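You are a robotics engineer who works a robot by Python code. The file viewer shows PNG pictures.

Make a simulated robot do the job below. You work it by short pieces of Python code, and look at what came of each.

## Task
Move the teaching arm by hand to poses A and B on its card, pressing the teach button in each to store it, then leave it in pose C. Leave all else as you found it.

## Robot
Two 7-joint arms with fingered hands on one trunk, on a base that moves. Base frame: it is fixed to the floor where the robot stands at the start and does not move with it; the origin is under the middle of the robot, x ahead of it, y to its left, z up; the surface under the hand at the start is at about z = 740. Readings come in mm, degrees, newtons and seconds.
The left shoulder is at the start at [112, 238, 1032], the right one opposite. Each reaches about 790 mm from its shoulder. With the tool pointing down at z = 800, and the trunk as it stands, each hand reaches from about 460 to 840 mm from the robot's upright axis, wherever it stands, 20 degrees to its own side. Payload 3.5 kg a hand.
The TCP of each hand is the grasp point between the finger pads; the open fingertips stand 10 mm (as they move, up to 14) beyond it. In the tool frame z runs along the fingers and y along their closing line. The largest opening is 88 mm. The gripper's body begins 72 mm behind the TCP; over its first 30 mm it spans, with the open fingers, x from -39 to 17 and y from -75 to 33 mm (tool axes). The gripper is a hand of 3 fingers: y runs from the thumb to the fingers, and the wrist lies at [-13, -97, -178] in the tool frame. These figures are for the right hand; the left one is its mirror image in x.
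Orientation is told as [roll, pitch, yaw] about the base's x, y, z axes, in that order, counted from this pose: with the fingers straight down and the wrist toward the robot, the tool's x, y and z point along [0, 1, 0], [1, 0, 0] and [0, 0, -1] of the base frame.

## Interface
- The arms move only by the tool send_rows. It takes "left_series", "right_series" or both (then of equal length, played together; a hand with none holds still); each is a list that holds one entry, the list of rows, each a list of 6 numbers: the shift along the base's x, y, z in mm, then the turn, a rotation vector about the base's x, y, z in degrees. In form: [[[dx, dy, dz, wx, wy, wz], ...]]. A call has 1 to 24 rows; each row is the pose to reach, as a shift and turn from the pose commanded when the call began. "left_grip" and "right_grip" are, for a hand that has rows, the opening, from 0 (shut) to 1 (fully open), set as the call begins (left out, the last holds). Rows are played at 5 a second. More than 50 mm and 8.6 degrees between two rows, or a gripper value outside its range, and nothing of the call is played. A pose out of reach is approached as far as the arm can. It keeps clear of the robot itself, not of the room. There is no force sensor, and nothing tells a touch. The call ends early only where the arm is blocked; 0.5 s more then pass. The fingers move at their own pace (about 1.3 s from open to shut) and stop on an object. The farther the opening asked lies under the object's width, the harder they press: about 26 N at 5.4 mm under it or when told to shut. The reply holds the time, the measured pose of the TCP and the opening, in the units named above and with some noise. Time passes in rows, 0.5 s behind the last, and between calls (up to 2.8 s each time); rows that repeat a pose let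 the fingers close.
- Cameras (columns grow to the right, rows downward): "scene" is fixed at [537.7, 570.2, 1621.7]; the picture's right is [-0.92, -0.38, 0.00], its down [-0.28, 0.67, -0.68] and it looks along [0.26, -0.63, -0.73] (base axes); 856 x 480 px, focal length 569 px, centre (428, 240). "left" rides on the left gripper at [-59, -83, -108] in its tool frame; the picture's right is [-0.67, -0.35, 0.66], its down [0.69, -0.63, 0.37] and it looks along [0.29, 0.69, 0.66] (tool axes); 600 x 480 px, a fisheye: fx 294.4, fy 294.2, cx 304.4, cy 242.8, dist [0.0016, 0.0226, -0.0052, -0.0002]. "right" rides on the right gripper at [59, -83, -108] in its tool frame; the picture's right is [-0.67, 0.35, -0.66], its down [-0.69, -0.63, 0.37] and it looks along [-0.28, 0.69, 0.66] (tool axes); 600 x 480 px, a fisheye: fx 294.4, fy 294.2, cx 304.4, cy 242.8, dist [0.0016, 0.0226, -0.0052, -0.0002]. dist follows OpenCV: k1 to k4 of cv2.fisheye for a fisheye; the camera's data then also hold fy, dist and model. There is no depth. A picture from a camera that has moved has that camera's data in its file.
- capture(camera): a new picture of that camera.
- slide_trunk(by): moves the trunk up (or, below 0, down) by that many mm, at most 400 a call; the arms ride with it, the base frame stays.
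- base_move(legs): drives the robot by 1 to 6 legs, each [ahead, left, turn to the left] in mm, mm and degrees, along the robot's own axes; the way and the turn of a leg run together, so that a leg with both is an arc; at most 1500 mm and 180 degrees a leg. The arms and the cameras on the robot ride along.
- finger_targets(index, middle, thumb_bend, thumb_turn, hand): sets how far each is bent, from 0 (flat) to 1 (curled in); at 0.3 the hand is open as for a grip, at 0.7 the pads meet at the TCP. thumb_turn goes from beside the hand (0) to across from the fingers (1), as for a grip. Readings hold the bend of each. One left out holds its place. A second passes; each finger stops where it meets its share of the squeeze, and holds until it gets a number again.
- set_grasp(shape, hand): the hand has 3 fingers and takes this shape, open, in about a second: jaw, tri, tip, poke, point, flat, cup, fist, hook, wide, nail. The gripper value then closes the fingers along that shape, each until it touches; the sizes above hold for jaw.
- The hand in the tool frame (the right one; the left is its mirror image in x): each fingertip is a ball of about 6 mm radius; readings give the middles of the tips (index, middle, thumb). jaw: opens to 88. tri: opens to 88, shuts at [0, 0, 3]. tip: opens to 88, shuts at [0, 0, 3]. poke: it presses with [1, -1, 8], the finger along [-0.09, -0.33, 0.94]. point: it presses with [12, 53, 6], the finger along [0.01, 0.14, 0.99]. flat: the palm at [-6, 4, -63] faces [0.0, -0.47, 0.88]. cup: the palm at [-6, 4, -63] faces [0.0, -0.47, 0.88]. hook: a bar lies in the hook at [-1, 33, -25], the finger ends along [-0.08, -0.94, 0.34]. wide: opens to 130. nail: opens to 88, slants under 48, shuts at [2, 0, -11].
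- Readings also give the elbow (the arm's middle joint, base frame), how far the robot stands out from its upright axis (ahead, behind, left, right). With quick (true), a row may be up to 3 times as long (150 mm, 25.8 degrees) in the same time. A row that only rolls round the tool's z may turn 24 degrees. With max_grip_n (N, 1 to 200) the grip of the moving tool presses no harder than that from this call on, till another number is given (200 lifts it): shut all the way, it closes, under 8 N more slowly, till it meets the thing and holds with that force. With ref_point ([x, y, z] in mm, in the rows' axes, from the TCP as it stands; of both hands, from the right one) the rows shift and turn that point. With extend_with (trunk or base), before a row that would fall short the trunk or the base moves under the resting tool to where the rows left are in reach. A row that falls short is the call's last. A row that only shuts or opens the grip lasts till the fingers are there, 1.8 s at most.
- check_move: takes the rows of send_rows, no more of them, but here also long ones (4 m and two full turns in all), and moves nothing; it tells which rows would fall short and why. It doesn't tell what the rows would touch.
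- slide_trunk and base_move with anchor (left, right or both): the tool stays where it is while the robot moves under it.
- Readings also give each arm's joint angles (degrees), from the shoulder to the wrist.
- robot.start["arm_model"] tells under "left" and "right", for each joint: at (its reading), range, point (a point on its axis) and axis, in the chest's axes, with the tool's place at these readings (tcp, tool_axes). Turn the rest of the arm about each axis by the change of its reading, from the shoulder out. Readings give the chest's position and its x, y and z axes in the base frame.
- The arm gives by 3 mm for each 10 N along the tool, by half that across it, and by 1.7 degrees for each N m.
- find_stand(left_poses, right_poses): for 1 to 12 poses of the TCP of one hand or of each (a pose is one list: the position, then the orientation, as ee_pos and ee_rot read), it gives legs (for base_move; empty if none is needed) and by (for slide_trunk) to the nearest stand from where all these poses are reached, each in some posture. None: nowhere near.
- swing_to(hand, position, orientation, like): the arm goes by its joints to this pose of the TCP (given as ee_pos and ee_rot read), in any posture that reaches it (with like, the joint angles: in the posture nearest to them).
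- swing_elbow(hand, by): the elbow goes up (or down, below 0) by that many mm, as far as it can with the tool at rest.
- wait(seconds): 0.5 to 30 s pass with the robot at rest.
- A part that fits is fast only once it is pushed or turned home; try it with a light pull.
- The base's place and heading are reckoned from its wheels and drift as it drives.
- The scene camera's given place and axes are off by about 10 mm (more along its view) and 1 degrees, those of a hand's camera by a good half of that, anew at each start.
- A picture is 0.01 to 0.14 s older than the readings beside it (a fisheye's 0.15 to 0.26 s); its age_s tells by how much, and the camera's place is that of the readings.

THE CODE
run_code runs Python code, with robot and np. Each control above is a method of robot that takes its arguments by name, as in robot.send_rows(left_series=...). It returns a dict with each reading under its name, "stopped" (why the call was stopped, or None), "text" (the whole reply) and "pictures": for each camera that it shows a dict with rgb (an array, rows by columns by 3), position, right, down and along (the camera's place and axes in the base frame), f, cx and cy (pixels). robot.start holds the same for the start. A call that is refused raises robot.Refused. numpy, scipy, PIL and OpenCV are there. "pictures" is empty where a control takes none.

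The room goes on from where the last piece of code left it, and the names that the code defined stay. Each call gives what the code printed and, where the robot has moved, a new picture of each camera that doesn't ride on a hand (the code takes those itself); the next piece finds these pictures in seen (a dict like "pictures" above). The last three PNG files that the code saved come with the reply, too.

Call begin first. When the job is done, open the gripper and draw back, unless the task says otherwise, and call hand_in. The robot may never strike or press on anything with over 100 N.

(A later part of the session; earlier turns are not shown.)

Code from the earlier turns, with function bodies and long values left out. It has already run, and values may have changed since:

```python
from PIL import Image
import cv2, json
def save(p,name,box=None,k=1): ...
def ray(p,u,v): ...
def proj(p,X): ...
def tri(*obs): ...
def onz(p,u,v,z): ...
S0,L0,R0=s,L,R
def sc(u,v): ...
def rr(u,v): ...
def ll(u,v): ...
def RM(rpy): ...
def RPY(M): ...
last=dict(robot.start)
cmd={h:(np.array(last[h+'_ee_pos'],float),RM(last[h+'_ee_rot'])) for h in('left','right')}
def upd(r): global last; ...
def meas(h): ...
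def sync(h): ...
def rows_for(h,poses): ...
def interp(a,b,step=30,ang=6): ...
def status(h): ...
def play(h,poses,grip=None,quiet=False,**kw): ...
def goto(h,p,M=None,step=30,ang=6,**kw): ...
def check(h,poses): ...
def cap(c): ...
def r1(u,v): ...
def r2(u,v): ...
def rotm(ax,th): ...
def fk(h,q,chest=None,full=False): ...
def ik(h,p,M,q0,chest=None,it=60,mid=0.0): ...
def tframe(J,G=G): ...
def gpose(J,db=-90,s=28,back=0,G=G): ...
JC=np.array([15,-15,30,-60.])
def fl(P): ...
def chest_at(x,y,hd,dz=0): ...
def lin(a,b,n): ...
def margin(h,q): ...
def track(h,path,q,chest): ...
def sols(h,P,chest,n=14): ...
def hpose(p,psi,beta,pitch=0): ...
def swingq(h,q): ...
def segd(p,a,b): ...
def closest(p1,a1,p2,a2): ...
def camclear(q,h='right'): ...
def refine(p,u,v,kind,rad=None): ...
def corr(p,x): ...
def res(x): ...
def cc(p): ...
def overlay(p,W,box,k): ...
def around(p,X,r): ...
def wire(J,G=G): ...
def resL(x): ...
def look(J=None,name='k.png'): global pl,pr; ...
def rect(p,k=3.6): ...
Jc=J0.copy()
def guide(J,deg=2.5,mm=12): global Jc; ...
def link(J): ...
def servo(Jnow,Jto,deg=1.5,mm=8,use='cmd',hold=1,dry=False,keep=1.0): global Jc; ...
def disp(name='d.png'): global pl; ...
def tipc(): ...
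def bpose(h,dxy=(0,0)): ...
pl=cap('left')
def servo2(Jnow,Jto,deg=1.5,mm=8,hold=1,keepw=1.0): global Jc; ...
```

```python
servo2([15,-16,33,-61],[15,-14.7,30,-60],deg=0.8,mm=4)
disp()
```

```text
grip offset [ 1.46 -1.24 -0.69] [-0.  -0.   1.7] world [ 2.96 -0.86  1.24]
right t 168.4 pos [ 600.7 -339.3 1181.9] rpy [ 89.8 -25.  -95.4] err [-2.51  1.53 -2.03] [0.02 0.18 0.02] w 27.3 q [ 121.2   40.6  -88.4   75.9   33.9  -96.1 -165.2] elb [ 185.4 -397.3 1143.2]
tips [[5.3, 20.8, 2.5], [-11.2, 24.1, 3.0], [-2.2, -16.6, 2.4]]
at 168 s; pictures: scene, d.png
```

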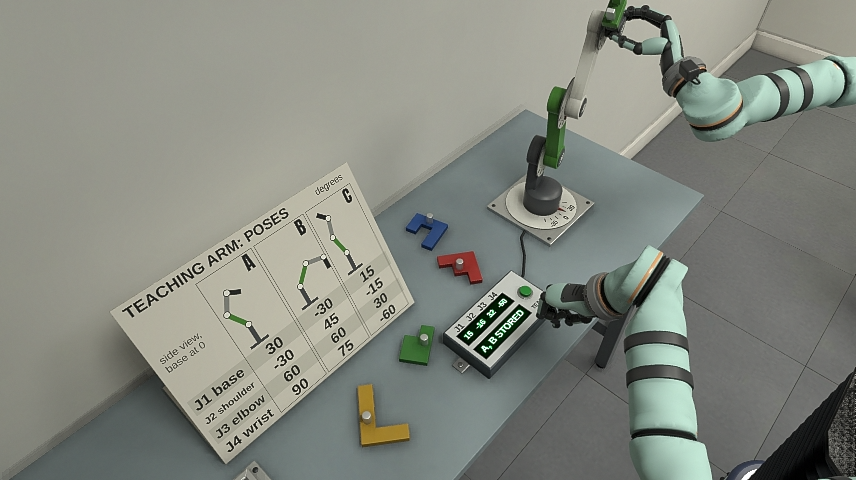

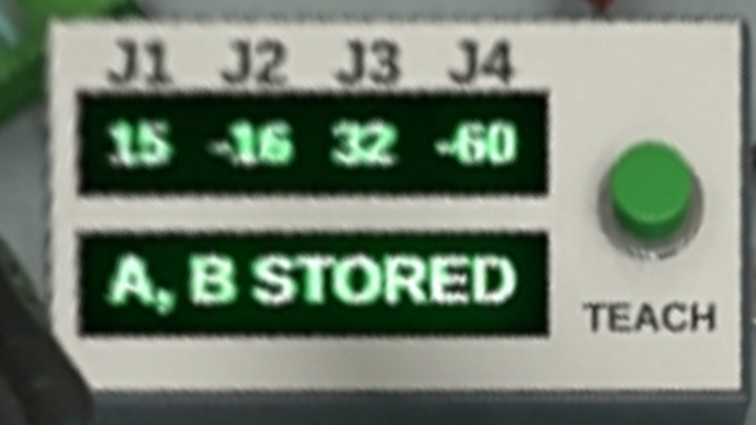

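```python
servo2([15,-16,32,-60],[15,-14.7,31.5,-60],deg=0.5,mm=2.5)
disp()
```

```text
grip offset [ 1.51  0.02 -0.31] [-0. -0.  1.] world [ 2.51 -1.53  2.03]
right t 169.3 pos [ 600.6 -342.8 1183.4] rpy [ 89.6 -24.5 -95.2] err [-2.09  3.43 -0.96] [-0.26  0.39  0.14] w 26.3 q [ 121.1   41.4  -88.3   76.3   34.   -95.5 -165.1] elb [ 184.6 -399.  1145.2]
tips [[5.2, 19.9, 2.8], [-11.0, 23.2, 3.4], [-0.5, -17.7, 2.7]]
at 169 s; pictures: scene, d.png
```

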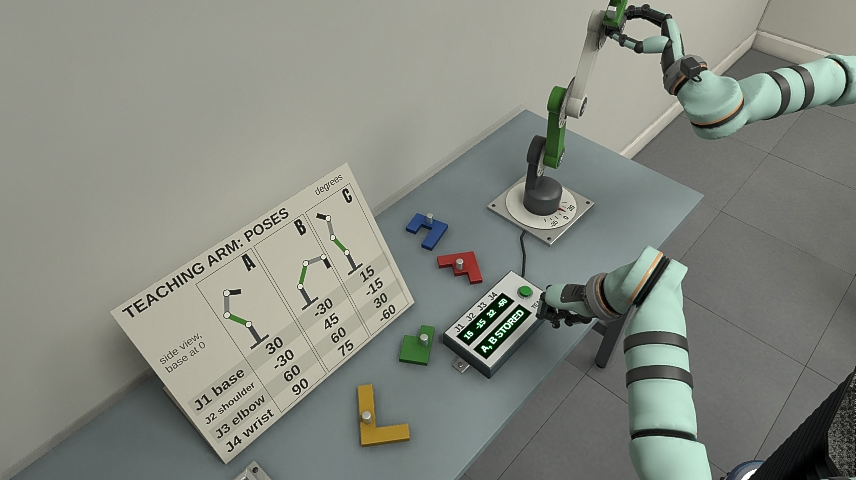

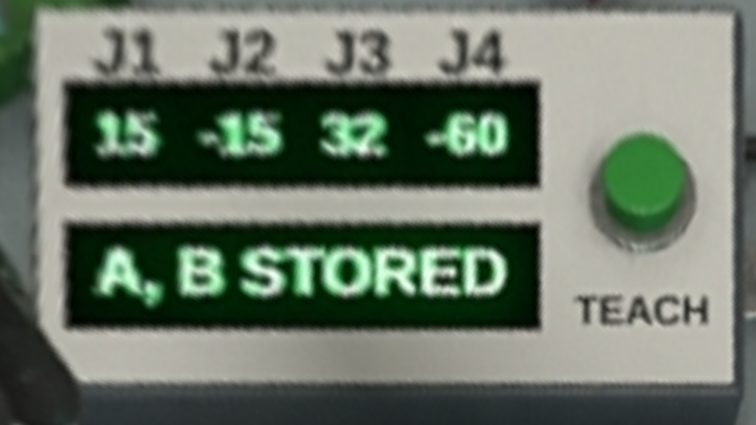

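```python
servo2([15,-15,32,-60],[15,-15,29.6,-60],deg=0.6,mm=2.5)
disp()
```

```text
grip offset [ 3.48 -0.82 -0.07] [-0.  -0.   0.8] world [ 2.09 -3.43  0.96]
right t 170.6 pos [ 600.  -338.9 1183.9] rpy [ 89.8 -26.6 -95.1] err [-3.25  1.52 -1.93] [0.02 0.18 0.31] w 26.3 q [ 121.5   40.7  -90.7   76.    33.2  -95.1 -164.6] elb [ 181.2 -396.6 1148.4]
tips [[5.2, 19.9, 2.8], [-11.0, 23.2, 3.4], [-0.5, -17.7, 2.7]]
at 171 s; pictures: scene, d.png
```

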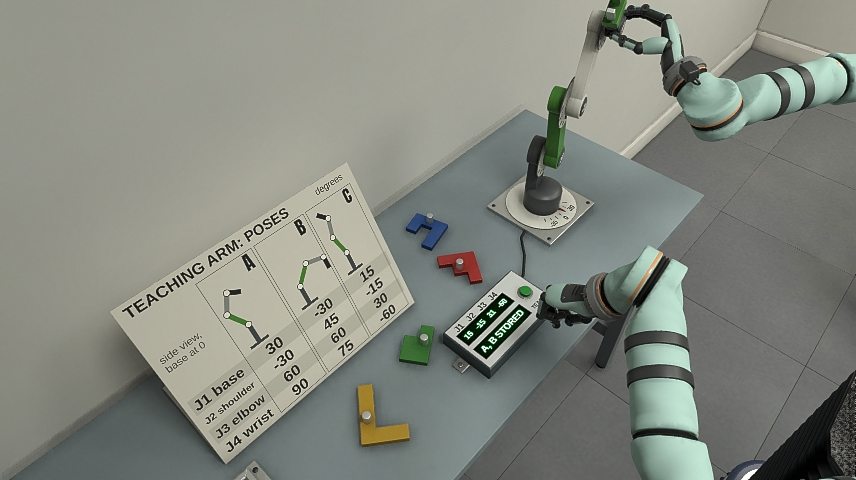

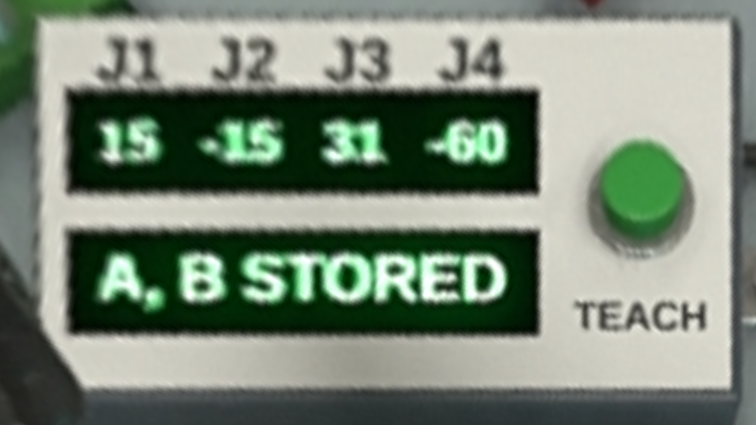

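```python
servo2([15,-15,31,-60],[15,-15,30,-60],deg=0.5,mm=2.5)
disp()
```

```text
grip offset [ 3.96 -2.15 -1.04] [-0.  -0.  -0.6] world [ 3.25 -1.52  1.93]
right t 171.2 pos [ 601.5 -337.4 1184.5] rpy [ 89.5 -27.3 -95. ] err [-1.98  0.6  -1.9 ] [0.34 0.41 0.27] w 26.3 q [ 121.7   40.5  -90.9   76.    33.1  -95.1 -165.1] elb [ 188.3 -395.2 1147.6]
tips [[5.2, 19.9, 2.8], [-11.0, 23.2, 3.4], [-0.5, -17.7, 2.7]]
at 171 s; pictures: scene, d.png
```

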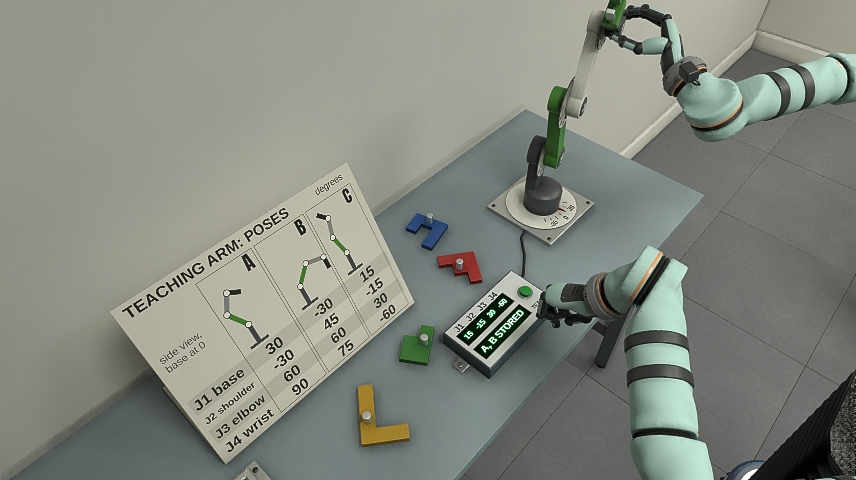

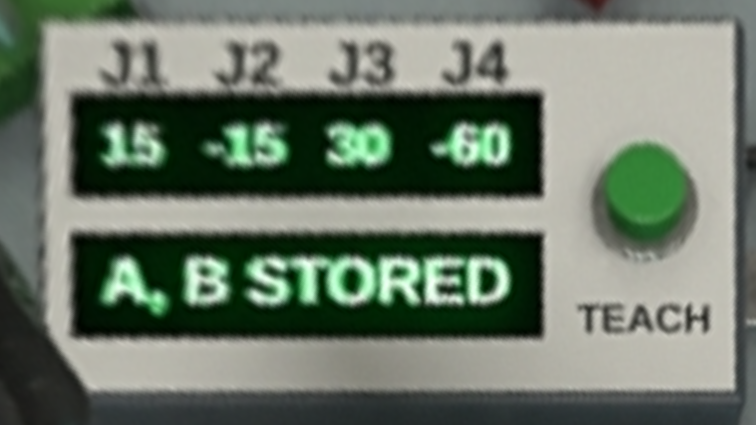

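```python
aC=tframe(JC)[0]
r=check('right',[(cmd['right'][0]-k*aC,cmd['right'][1]) for k in(20,40,70,100)]);print(r['text'])
play('right',[cmd['right']]*3,grip=0.75)
goto('right',cmd['right'][0]-40*aC,step=7)
if 'every row' in r['text']: goto('right',cmd['right'][0]-60*aC,step=12,grip=1.0)
look(JC)
```

```text
every row is in reach
right fingertips at the last pose, as now bent (base frame): [[504.0, -343.0, 1201.0], [503.0, -353.0, 1188.0], [506.0, -312.0, 1178.0]]
right t 173.7 pos [ 601.4 -337.7 1187.6] rpy [ 89.9 -27.3 -95.2] err [-2.08  0.3   1.2 ] [0.31 0.06 0.25] w 67.9 q [ 121.9   40.5  -90.9   75.7   32.9  -94.8 -165.3] elb [ 185.6 -396.8 1150.5]
right t 175.3 pos [ 563.4 -334.7 1187.8] rpy [ 89.9 -27.3 -95.2] err [-0.27 -0.53  1.4 ] [0.31 0.06 0.25] w 67.9 q [ 121.    46.4  -88.1   88.5   36.3 -104.3 -162.8] elb [ 168.7 -420.6 1150.1]
right t 177.1 pos [ 502.3 -325.9 1187.9] rpy [ 90.  -27.3 -95.1] err [-1.64  2.52  1.5 ] [ 0.3  -0.03  0.4 ] w 85.3 q [ 118.9   53.3  -83.2  105.2   42.8 -118.5 -159. ] elb [ 146.  -450.3 1153. ]
at 177 s; pictures: scene, k.png
```

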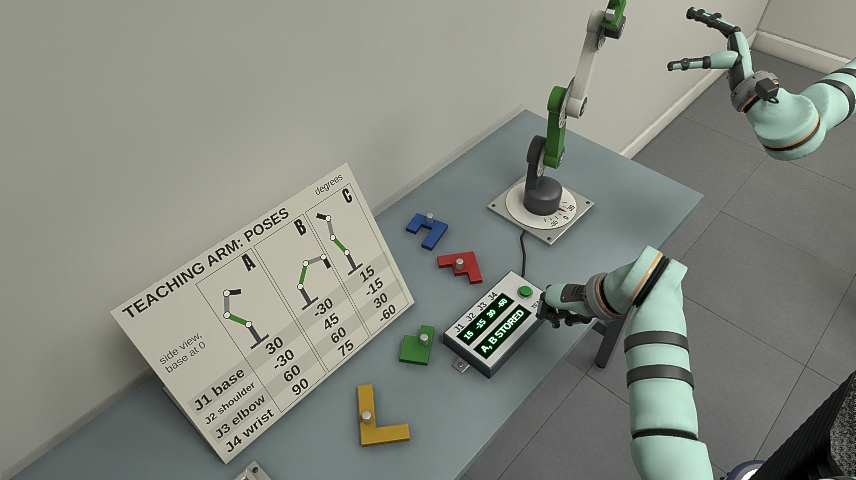

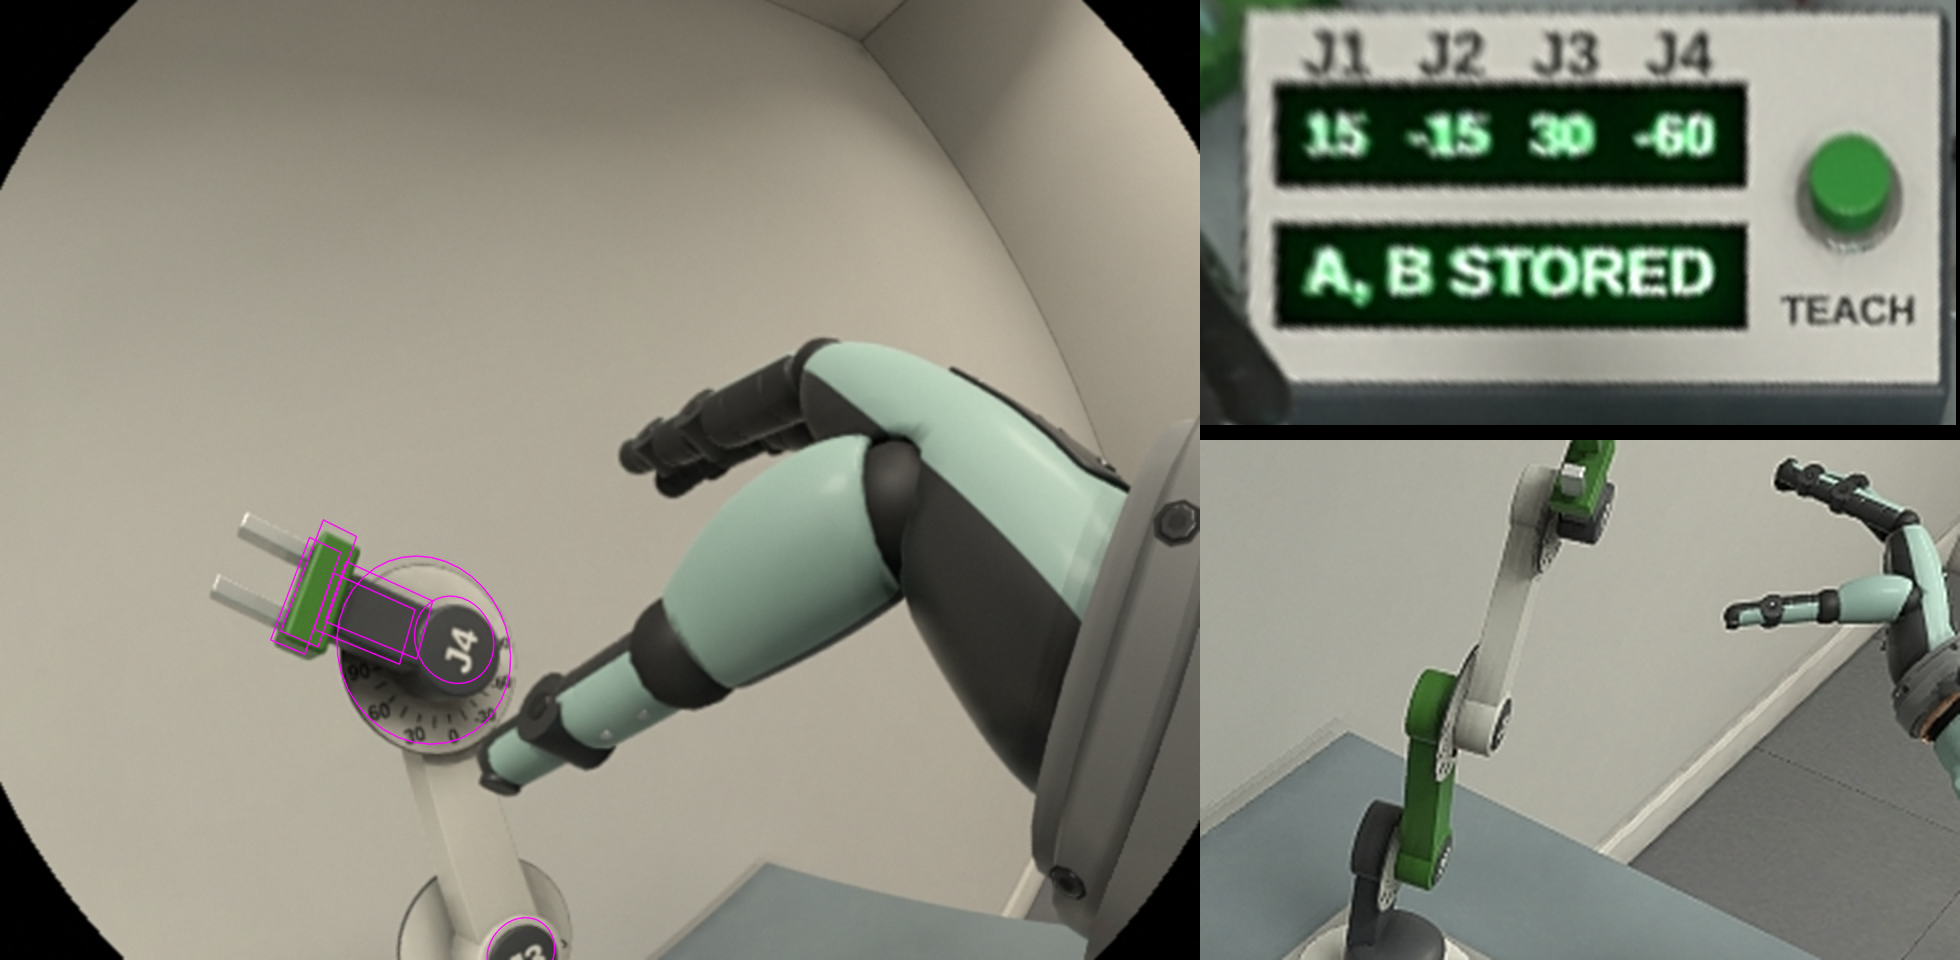

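```python
P=hpose((430,-370,1150),-15,100)
r=check('right',interp(cmd['right'],P));print(r['text'])
if 'every row' in r['text']: goto('right',*P,step=15,ang=5)
goto('left',(490,120,920),(0,0,-10),step=20)
upd(robot.set_grasp(shape='jaw',hand='left'))
upd(robot.wait(seconds=8))
print(last['left_grip_width'],last['right_grip_width'])
disp()
ps=cap('scene')
df=np.abs(cv2.GaussianBlur(ps['rgb'],(5,5),0).astype(int)-cv2.GaussianBlur(S0['rgb'],(5,5),0).astype(int)).max(2)
Image.fromarray(np.clip(df*3,0,255).astype(np.uint8)).save('df.png')
save(pl,'l.png',k=1.5)
```

```text
every row is in reach
right fingertips at the last pose, as now bent (base frame): [[420.0, -415.0, 1148.0], [420.0, -416.0, 1132.0], [442.0, -322.0, 1160.0]]
right t 179.9 pos [ 427.8 -367.9 1149.7] rpy [  89.9   10.  -104.9] err [-2.2  2.1 -0.3] [0.03 0.1  0.12] w 85.3 q [ 107.7   55.5  -62.7  116.    93.8 -165.1 -102.7] elb [ 137.4 -476.8 1109.1]
left t 181.6 pos [488.6 121.  920.7] rpy [ -0.1  -0.3 -10. ] err [-1.4  1.   0.7] [-0.15 -0.28 -0.  ] w 0.0 q [ 62.   94.7 -32.5 128.1  95.9 -91.9  93.4] elb [ 284.3  413.9 1075.3]
87.1 85.3
at 190 s; pictures: scene, d.png, df.png, l.png
```

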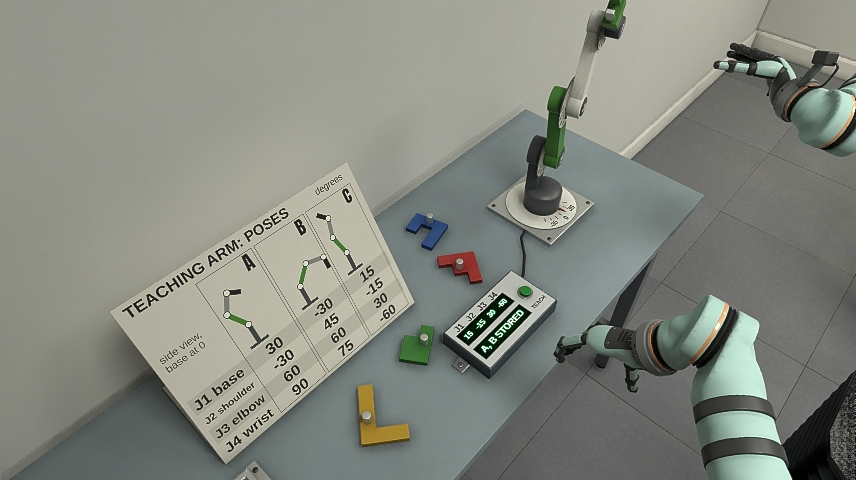

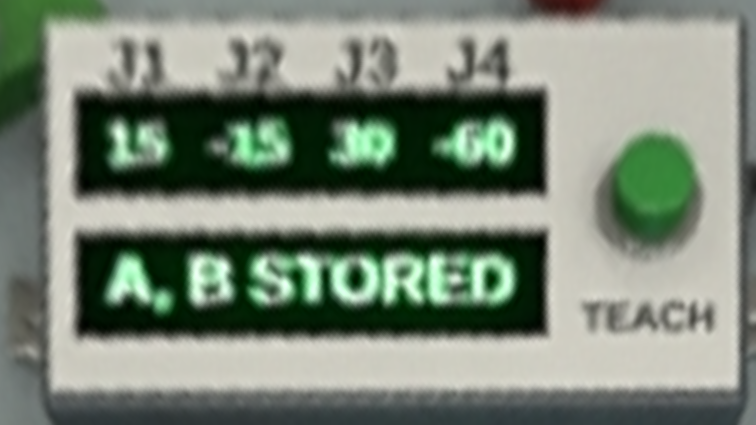

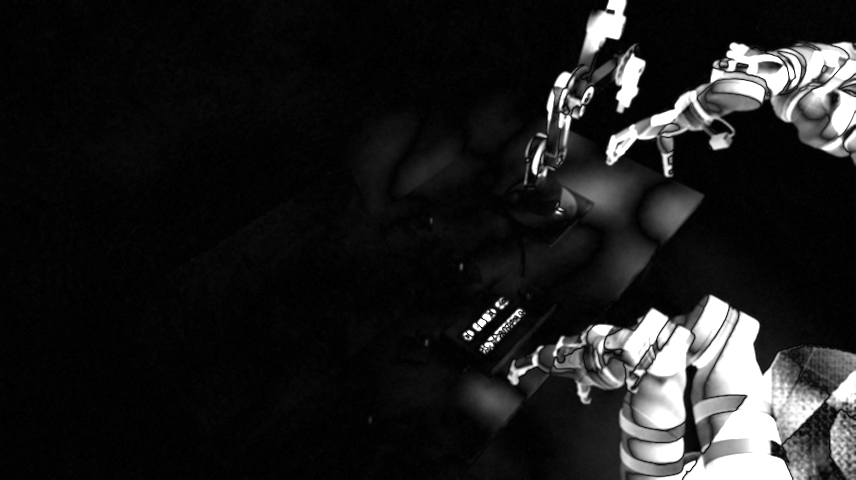

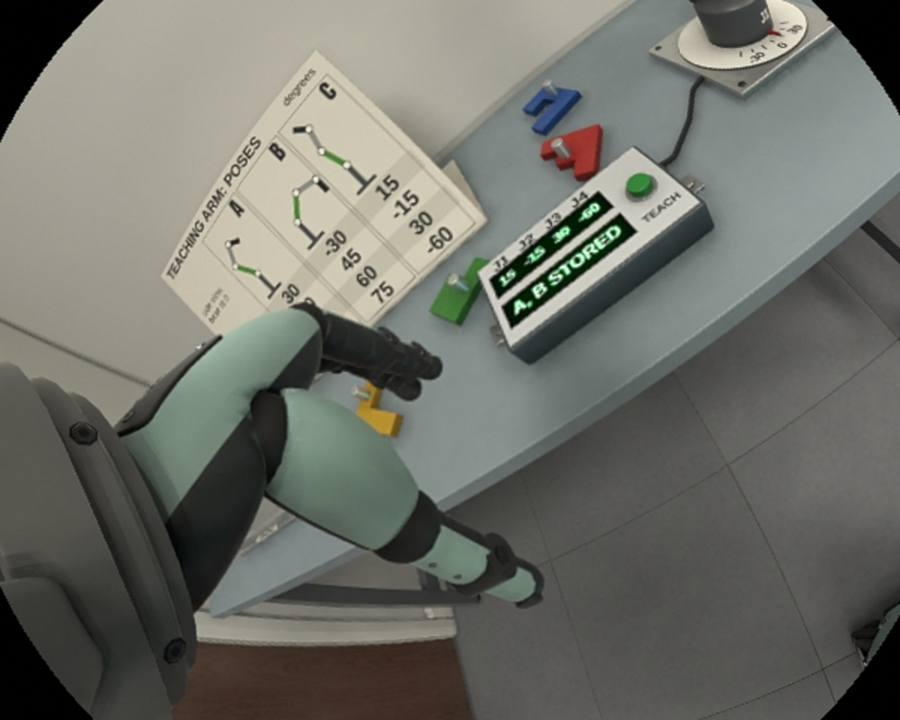

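Request:
hand_in()

```text
Handed in.
```

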